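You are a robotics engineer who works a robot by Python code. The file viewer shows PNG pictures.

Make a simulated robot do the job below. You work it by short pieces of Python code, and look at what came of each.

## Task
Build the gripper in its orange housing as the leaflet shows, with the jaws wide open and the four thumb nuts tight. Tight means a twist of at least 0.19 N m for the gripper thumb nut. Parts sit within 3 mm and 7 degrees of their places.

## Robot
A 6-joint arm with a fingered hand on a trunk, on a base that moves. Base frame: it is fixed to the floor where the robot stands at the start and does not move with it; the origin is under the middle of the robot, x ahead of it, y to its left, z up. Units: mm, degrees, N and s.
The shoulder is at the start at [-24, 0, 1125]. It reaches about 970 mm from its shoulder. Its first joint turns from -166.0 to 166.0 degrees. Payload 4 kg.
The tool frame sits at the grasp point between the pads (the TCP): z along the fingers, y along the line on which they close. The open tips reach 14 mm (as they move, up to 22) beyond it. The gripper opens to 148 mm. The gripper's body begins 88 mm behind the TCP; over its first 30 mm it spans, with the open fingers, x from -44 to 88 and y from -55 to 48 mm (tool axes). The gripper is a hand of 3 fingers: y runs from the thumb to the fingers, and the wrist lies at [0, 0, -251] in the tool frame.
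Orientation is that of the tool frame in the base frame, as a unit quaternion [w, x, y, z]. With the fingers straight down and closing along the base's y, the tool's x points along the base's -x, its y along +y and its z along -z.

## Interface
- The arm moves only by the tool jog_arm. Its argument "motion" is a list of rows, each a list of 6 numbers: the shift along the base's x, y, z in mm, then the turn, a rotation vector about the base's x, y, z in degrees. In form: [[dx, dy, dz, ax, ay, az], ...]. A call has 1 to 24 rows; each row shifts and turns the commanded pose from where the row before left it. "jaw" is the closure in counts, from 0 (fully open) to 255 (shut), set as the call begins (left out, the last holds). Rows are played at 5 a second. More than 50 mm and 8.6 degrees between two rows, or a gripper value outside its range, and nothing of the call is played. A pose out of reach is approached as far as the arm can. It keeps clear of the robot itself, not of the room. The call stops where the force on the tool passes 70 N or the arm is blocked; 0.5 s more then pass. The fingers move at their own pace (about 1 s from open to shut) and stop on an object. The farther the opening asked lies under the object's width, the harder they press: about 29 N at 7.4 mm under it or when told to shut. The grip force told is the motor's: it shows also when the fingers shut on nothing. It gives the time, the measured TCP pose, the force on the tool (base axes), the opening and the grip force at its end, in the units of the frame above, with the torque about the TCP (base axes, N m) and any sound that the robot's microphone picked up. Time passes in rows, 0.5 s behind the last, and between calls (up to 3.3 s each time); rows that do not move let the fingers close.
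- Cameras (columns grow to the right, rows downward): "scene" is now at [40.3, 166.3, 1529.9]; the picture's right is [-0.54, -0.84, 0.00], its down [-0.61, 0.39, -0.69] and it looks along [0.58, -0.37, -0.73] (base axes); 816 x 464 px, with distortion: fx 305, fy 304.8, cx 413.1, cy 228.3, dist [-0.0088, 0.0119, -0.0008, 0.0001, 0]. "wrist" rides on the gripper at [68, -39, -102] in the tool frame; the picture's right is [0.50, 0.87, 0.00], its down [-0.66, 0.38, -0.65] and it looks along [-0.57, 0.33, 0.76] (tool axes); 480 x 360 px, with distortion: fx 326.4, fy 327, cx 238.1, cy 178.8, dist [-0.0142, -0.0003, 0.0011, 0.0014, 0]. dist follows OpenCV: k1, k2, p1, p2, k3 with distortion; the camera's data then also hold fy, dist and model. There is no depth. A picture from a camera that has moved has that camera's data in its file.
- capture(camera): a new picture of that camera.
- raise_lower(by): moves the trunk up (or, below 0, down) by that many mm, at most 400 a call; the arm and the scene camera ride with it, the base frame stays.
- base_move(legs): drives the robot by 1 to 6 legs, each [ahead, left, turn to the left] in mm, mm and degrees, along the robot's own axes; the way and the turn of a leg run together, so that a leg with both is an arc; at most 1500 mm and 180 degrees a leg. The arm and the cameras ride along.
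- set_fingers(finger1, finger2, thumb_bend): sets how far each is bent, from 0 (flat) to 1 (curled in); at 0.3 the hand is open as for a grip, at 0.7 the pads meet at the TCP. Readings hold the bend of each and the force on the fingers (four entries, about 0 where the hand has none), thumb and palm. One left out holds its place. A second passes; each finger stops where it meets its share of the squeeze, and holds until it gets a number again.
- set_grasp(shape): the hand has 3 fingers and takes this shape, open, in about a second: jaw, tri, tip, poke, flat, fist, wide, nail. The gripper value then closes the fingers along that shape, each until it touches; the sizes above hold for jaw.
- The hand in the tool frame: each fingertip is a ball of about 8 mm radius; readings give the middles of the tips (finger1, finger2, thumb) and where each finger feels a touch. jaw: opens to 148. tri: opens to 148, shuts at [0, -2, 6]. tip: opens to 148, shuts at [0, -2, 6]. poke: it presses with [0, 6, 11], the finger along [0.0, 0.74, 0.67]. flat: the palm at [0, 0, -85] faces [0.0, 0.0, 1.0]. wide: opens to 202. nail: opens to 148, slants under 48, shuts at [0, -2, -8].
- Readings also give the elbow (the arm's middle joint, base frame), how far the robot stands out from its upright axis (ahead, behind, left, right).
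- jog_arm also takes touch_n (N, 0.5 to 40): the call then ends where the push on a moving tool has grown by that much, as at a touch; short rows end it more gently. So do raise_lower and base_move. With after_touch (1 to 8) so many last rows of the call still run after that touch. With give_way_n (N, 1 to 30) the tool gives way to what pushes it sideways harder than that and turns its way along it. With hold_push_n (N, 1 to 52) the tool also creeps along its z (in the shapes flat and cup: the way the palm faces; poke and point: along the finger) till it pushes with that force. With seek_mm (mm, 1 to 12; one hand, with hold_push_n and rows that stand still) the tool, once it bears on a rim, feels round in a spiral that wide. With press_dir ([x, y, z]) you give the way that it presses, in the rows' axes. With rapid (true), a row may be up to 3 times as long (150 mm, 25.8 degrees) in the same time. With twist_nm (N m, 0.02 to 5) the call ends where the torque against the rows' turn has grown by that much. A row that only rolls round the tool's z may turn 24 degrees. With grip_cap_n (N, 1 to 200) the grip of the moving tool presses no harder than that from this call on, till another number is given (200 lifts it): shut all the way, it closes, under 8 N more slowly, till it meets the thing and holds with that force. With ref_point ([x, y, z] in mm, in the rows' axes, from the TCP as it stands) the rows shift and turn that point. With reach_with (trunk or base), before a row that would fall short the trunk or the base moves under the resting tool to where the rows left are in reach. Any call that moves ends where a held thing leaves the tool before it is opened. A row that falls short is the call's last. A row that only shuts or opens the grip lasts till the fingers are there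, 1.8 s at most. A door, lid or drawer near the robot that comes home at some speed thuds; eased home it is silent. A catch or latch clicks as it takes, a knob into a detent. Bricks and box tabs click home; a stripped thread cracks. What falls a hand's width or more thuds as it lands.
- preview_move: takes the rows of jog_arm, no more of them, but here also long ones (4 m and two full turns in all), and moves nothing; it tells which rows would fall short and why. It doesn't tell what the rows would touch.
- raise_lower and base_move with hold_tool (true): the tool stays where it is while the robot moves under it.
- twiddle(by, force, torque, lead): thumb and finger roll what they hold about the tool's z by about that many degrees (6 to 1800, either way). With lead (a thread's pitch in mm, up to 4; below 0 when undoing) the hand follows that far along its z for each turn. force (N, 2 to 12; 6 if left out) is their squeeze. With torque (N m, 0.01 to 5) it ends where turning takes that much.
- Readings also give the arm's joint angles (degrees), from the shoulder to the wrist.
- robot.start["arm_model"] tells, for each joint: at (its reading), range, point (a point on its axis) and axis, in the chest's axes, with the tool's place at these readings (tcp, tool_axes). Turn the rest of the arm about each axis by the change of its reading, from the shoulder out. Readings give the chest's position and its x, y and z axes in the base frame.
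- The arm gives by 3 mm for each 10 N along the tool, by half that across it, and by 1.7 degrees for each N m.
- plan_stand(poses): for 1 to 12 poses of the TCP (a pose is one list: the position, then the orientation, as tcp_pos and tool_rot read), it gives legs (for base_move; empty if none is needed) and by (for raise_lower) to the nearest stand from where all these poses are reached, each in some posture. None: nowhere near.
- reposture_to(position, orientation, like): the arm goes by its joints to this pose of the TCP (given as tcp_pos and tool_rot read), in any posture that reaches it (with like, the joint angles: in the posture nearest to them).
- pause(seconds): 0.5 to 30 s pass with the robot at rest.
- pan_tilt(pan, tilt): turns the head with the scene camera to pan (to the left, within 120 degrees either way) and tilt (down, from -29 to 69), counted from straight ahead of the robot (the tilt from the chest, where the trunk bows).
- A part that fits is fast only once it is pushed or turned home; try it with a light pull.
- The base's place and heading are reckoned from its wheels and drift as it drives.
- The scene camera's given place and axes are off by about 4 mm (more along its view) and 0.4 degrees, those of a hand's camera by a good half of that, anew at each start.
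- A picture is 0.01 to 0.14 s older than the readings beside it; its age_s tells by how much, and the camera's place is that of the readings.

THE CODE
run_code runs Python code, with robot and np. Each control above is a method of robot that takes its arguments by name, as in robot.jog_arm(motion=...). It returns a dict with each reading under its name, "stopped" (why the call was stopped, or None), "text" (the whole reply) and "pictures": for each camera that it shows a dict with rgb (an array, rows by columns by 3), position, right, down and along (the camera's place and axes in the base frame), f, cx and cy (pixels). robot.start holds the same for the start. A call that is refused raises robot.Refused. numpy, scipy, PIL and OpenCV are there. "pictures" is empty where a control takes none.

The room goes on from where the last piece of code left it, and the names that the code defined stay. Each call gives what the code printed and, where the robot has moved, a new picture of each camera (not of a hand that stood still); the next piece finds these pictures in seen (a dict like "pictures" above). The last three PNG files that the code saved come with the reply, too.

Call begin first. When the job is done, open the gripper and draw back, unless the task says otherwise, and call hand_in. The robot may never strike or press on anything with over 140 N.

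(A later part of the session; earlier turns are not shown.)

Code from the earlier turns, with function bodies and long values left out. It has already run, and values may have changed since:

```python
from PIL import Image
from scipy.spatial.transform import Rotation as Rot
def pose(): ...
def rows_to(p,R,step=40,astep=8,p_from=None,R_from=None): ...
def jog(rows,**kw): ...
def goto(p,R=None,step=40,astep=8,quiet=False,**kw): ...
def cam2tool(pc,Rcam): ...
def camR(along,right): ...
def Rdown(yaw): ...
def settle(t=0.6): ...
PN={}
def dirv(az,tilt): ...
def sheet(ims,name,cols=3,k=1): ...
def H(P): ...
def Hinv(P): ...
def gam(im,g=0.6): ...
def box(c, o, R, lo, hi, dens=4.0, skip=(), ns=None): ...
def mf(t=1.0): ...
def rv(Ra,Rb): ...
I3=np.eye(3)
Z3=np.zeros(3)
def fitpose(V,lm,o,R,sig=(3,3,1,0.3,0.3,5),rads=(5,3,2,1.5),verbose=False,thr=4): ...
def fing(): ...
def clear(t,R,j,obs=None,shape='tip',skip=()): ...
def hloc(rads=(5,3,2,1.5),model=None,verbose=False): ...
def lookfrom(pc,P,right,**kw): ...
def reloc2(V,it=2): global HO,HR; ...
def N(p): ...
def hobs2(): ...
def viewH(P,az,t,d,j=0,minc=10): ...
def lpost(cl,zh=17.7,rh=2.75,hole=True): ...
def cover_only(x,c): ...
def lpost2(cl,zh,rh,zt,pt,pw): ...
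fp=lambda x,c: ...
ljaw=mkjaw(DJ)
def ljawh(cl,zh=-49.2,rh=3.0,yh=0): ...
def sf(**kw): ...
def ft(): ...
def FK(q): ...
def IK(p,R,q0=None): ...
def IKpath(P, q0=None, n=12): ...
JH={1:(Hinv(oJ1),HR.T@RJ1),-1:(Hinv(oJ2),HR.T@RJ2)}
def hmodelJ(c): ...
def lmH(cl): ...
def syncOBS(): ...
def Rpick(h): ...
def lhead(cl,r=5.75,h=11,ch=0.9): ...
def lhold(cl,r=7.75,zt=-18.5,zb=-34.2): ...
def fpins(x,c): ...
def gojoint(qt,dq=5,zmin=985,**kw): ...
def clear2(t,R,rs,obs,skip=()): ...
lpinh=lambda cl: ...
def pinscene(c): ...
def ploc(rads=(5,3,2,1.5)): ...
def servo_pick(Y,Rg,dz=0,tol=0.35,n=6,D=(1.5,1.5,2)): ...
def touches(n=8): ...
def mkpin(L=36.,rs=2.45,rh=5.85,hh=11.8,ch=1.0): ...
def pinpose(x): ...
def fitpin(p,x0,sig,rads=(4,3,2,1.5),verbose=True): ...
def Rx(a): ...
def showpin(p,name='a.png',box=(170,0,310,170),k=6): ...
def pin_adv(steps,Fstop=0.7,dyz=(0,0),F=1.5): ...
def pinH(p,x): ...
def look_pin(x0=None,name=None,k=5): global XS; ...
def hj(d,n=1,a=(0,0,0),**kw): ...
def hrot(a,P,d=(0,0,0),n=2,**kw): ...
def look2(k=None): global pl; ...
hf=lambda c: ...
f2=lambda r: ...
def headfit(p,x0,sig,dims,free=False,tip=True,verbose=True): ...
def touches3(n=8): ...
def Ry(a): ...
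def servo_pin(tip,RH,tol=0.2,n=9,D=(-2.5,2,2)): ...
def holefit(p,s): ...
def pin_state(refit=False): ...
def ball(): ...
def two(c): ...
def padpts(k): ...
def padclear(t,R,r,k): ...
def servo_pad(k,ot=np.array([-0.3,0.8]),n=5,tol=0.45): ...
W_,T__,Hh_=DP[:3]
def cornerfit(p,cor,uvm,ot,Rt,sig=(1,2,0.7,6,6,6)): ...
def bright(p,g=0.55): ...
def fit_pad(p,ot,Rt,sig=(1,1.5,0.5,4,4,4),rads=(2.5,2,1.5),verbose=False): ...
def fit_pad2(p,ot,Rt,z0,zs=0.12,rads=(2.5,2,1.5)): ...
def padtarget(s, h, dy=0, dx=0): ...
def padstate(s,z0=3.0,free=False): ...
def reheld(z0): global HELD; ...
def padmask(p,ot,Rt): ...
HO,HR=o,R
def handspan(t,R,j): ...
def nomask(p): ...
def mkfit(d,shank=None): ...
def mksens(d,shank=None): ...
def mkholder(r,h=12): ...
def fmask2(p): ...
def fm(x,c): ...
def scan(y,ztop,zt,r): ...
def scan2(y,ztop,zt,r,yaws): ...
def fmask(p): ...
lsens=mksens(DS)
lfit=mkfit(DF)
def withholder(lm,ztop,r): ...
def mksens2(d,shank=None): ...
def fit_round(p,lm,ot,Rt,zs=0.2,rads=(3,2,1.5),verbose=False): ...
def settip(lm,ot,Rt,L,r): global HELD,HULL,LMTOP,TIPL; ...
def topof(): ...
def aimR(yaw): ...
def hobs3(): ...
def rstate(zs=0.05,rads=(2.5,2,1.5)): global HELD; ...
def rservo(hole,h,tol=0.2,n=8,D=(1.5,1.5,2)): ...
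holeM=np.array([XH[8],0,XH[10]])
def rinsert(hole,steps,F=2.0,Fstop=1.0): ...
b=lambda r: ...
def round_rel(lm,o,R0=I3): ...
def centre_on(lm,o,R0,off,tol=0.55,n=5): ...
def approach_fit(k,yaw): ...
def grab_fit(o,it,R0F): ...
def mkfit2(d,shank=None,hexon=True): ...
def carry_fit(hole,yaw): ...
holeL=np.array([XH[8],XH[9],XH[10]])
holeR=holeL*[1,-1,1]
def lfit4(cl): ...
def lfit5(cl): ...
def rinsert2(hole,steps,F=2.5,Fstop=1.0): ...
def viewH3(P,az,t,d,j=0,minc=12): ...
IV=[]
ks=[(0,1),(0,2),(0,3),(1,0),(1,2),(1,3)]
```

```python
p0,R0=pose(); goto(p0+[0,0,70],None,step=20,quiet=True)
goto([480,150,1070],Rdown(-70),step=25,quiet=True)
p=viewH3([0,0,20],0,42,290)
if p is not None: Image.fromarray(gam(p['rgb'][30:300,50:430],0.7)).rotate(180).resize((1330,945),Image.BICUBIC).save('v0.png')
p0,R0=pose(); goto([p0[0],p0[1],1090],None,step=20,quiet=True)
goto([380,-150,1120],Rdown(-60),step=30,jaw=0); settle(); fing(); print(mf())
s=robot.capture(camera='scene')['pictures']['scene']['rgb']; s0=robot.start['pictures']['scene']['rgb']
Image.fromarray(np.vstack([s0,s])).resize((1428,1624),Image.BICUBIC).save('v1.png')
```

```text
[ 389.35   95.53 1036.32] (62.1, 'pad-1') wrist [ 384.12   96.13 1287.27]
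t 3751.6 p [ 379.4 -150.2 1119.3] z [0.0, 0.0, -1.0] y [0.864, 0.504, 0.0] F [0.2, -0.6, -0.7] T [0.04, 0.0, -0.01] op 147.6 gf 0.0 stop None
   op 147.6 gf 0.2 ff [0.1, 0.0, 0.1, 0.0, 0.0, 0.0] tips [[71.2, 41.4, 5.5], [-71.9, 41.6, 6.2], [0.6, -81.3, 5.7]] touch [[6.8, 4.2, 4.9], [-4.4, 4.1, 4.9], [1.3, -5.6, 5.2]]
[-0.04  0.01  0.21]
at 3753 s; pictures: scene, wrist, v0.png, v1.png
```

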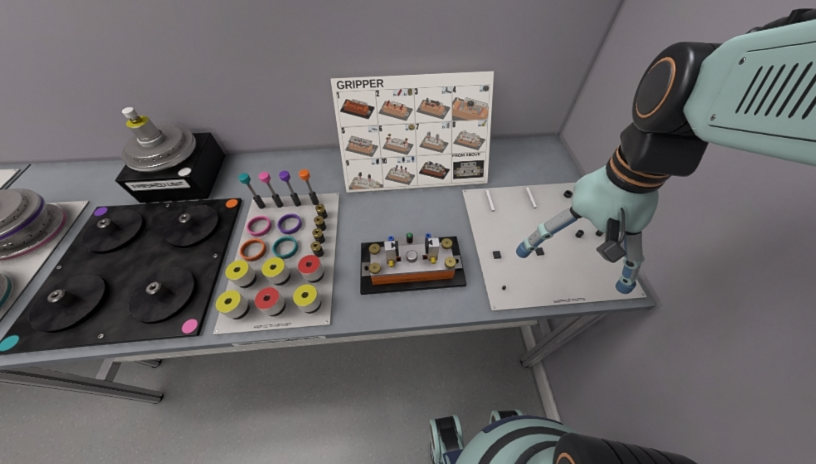

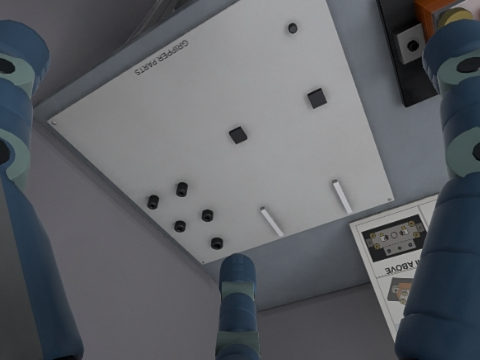

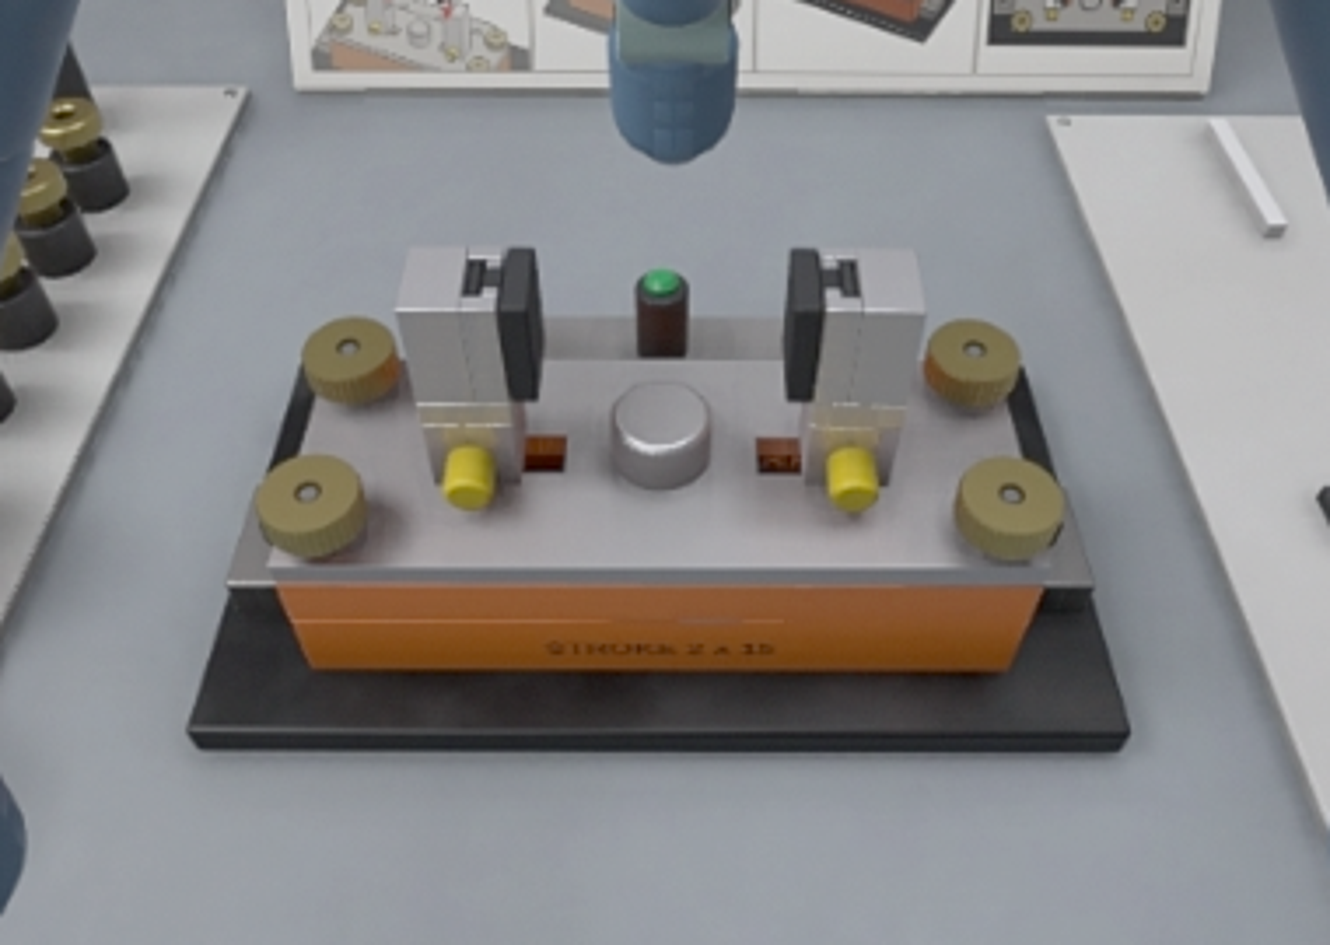

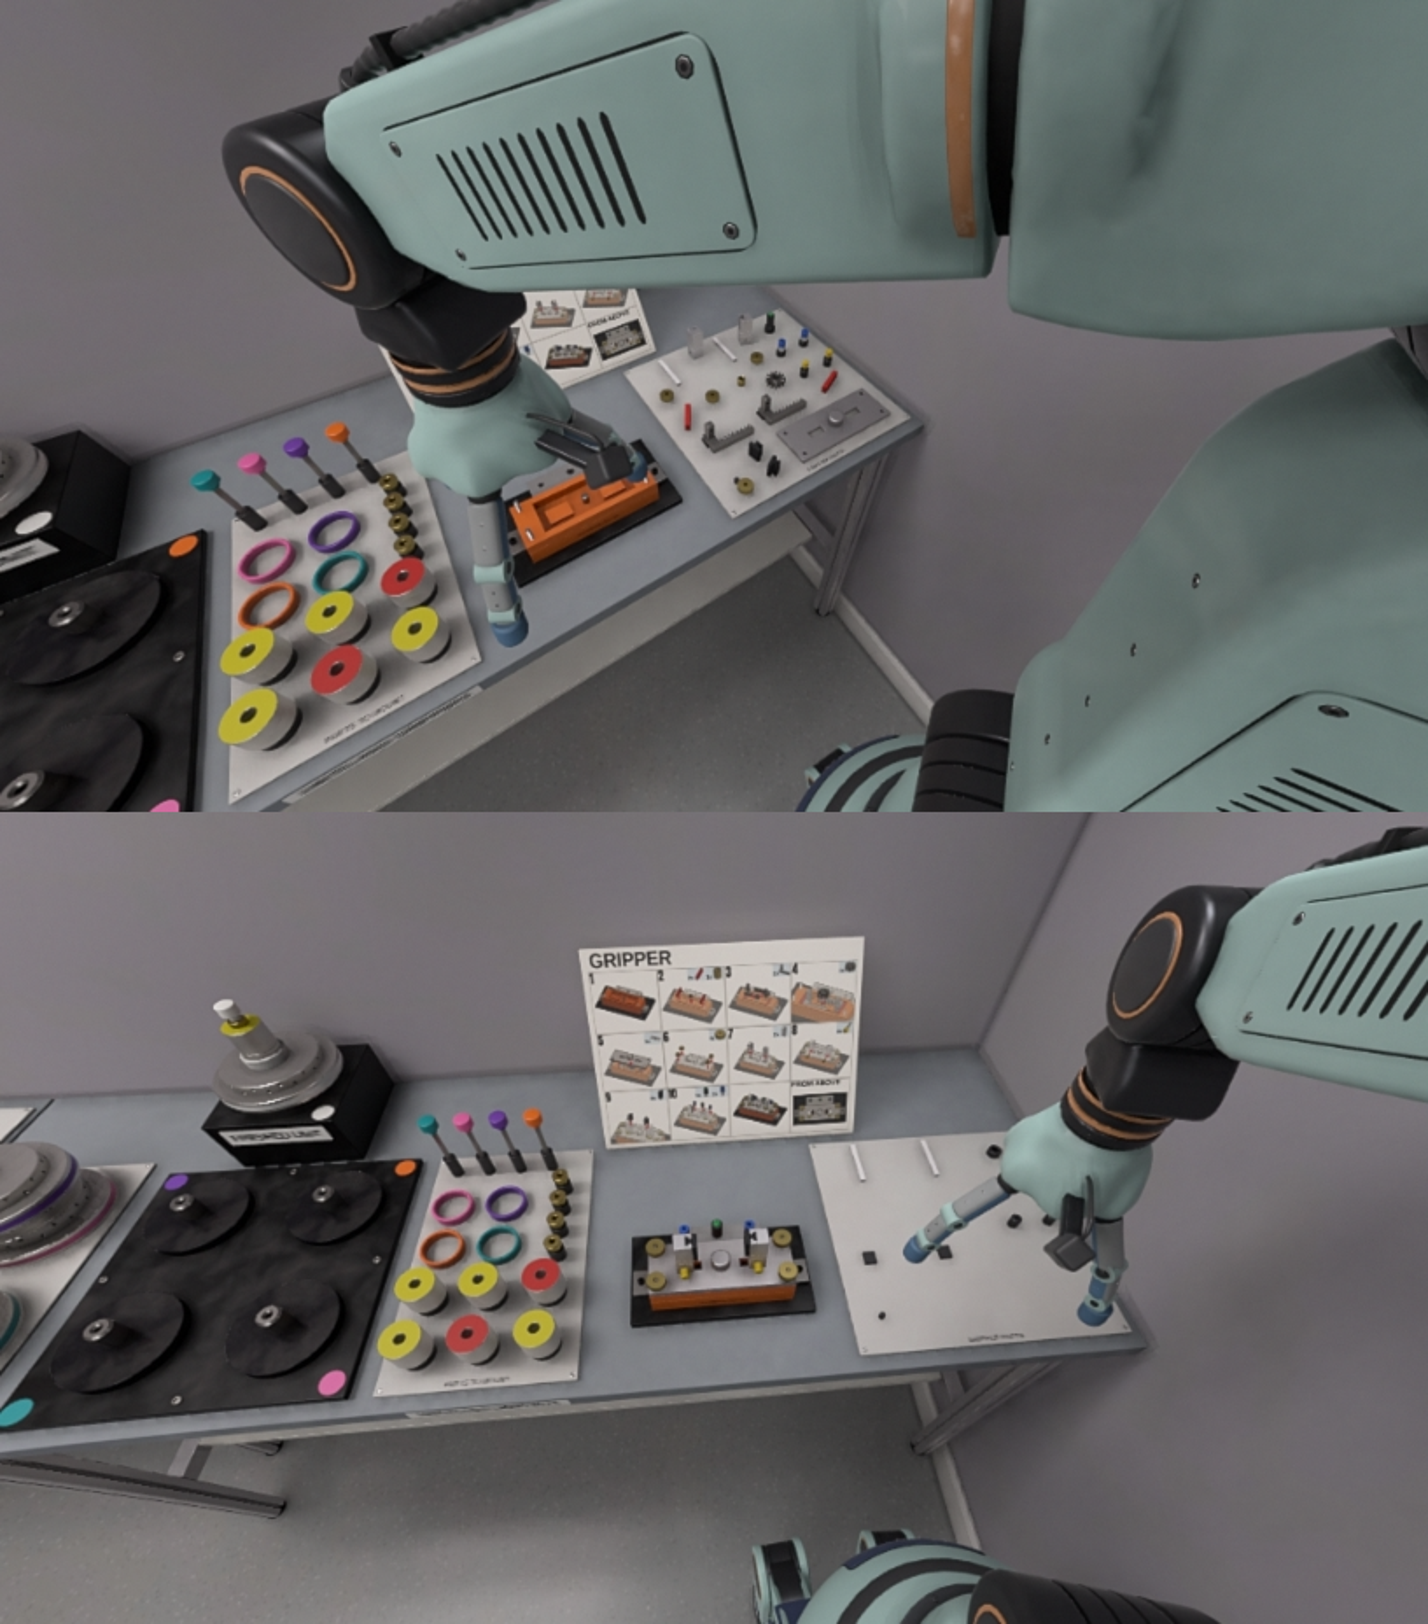

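Request:
hand_in()

```text
Handed in.
```

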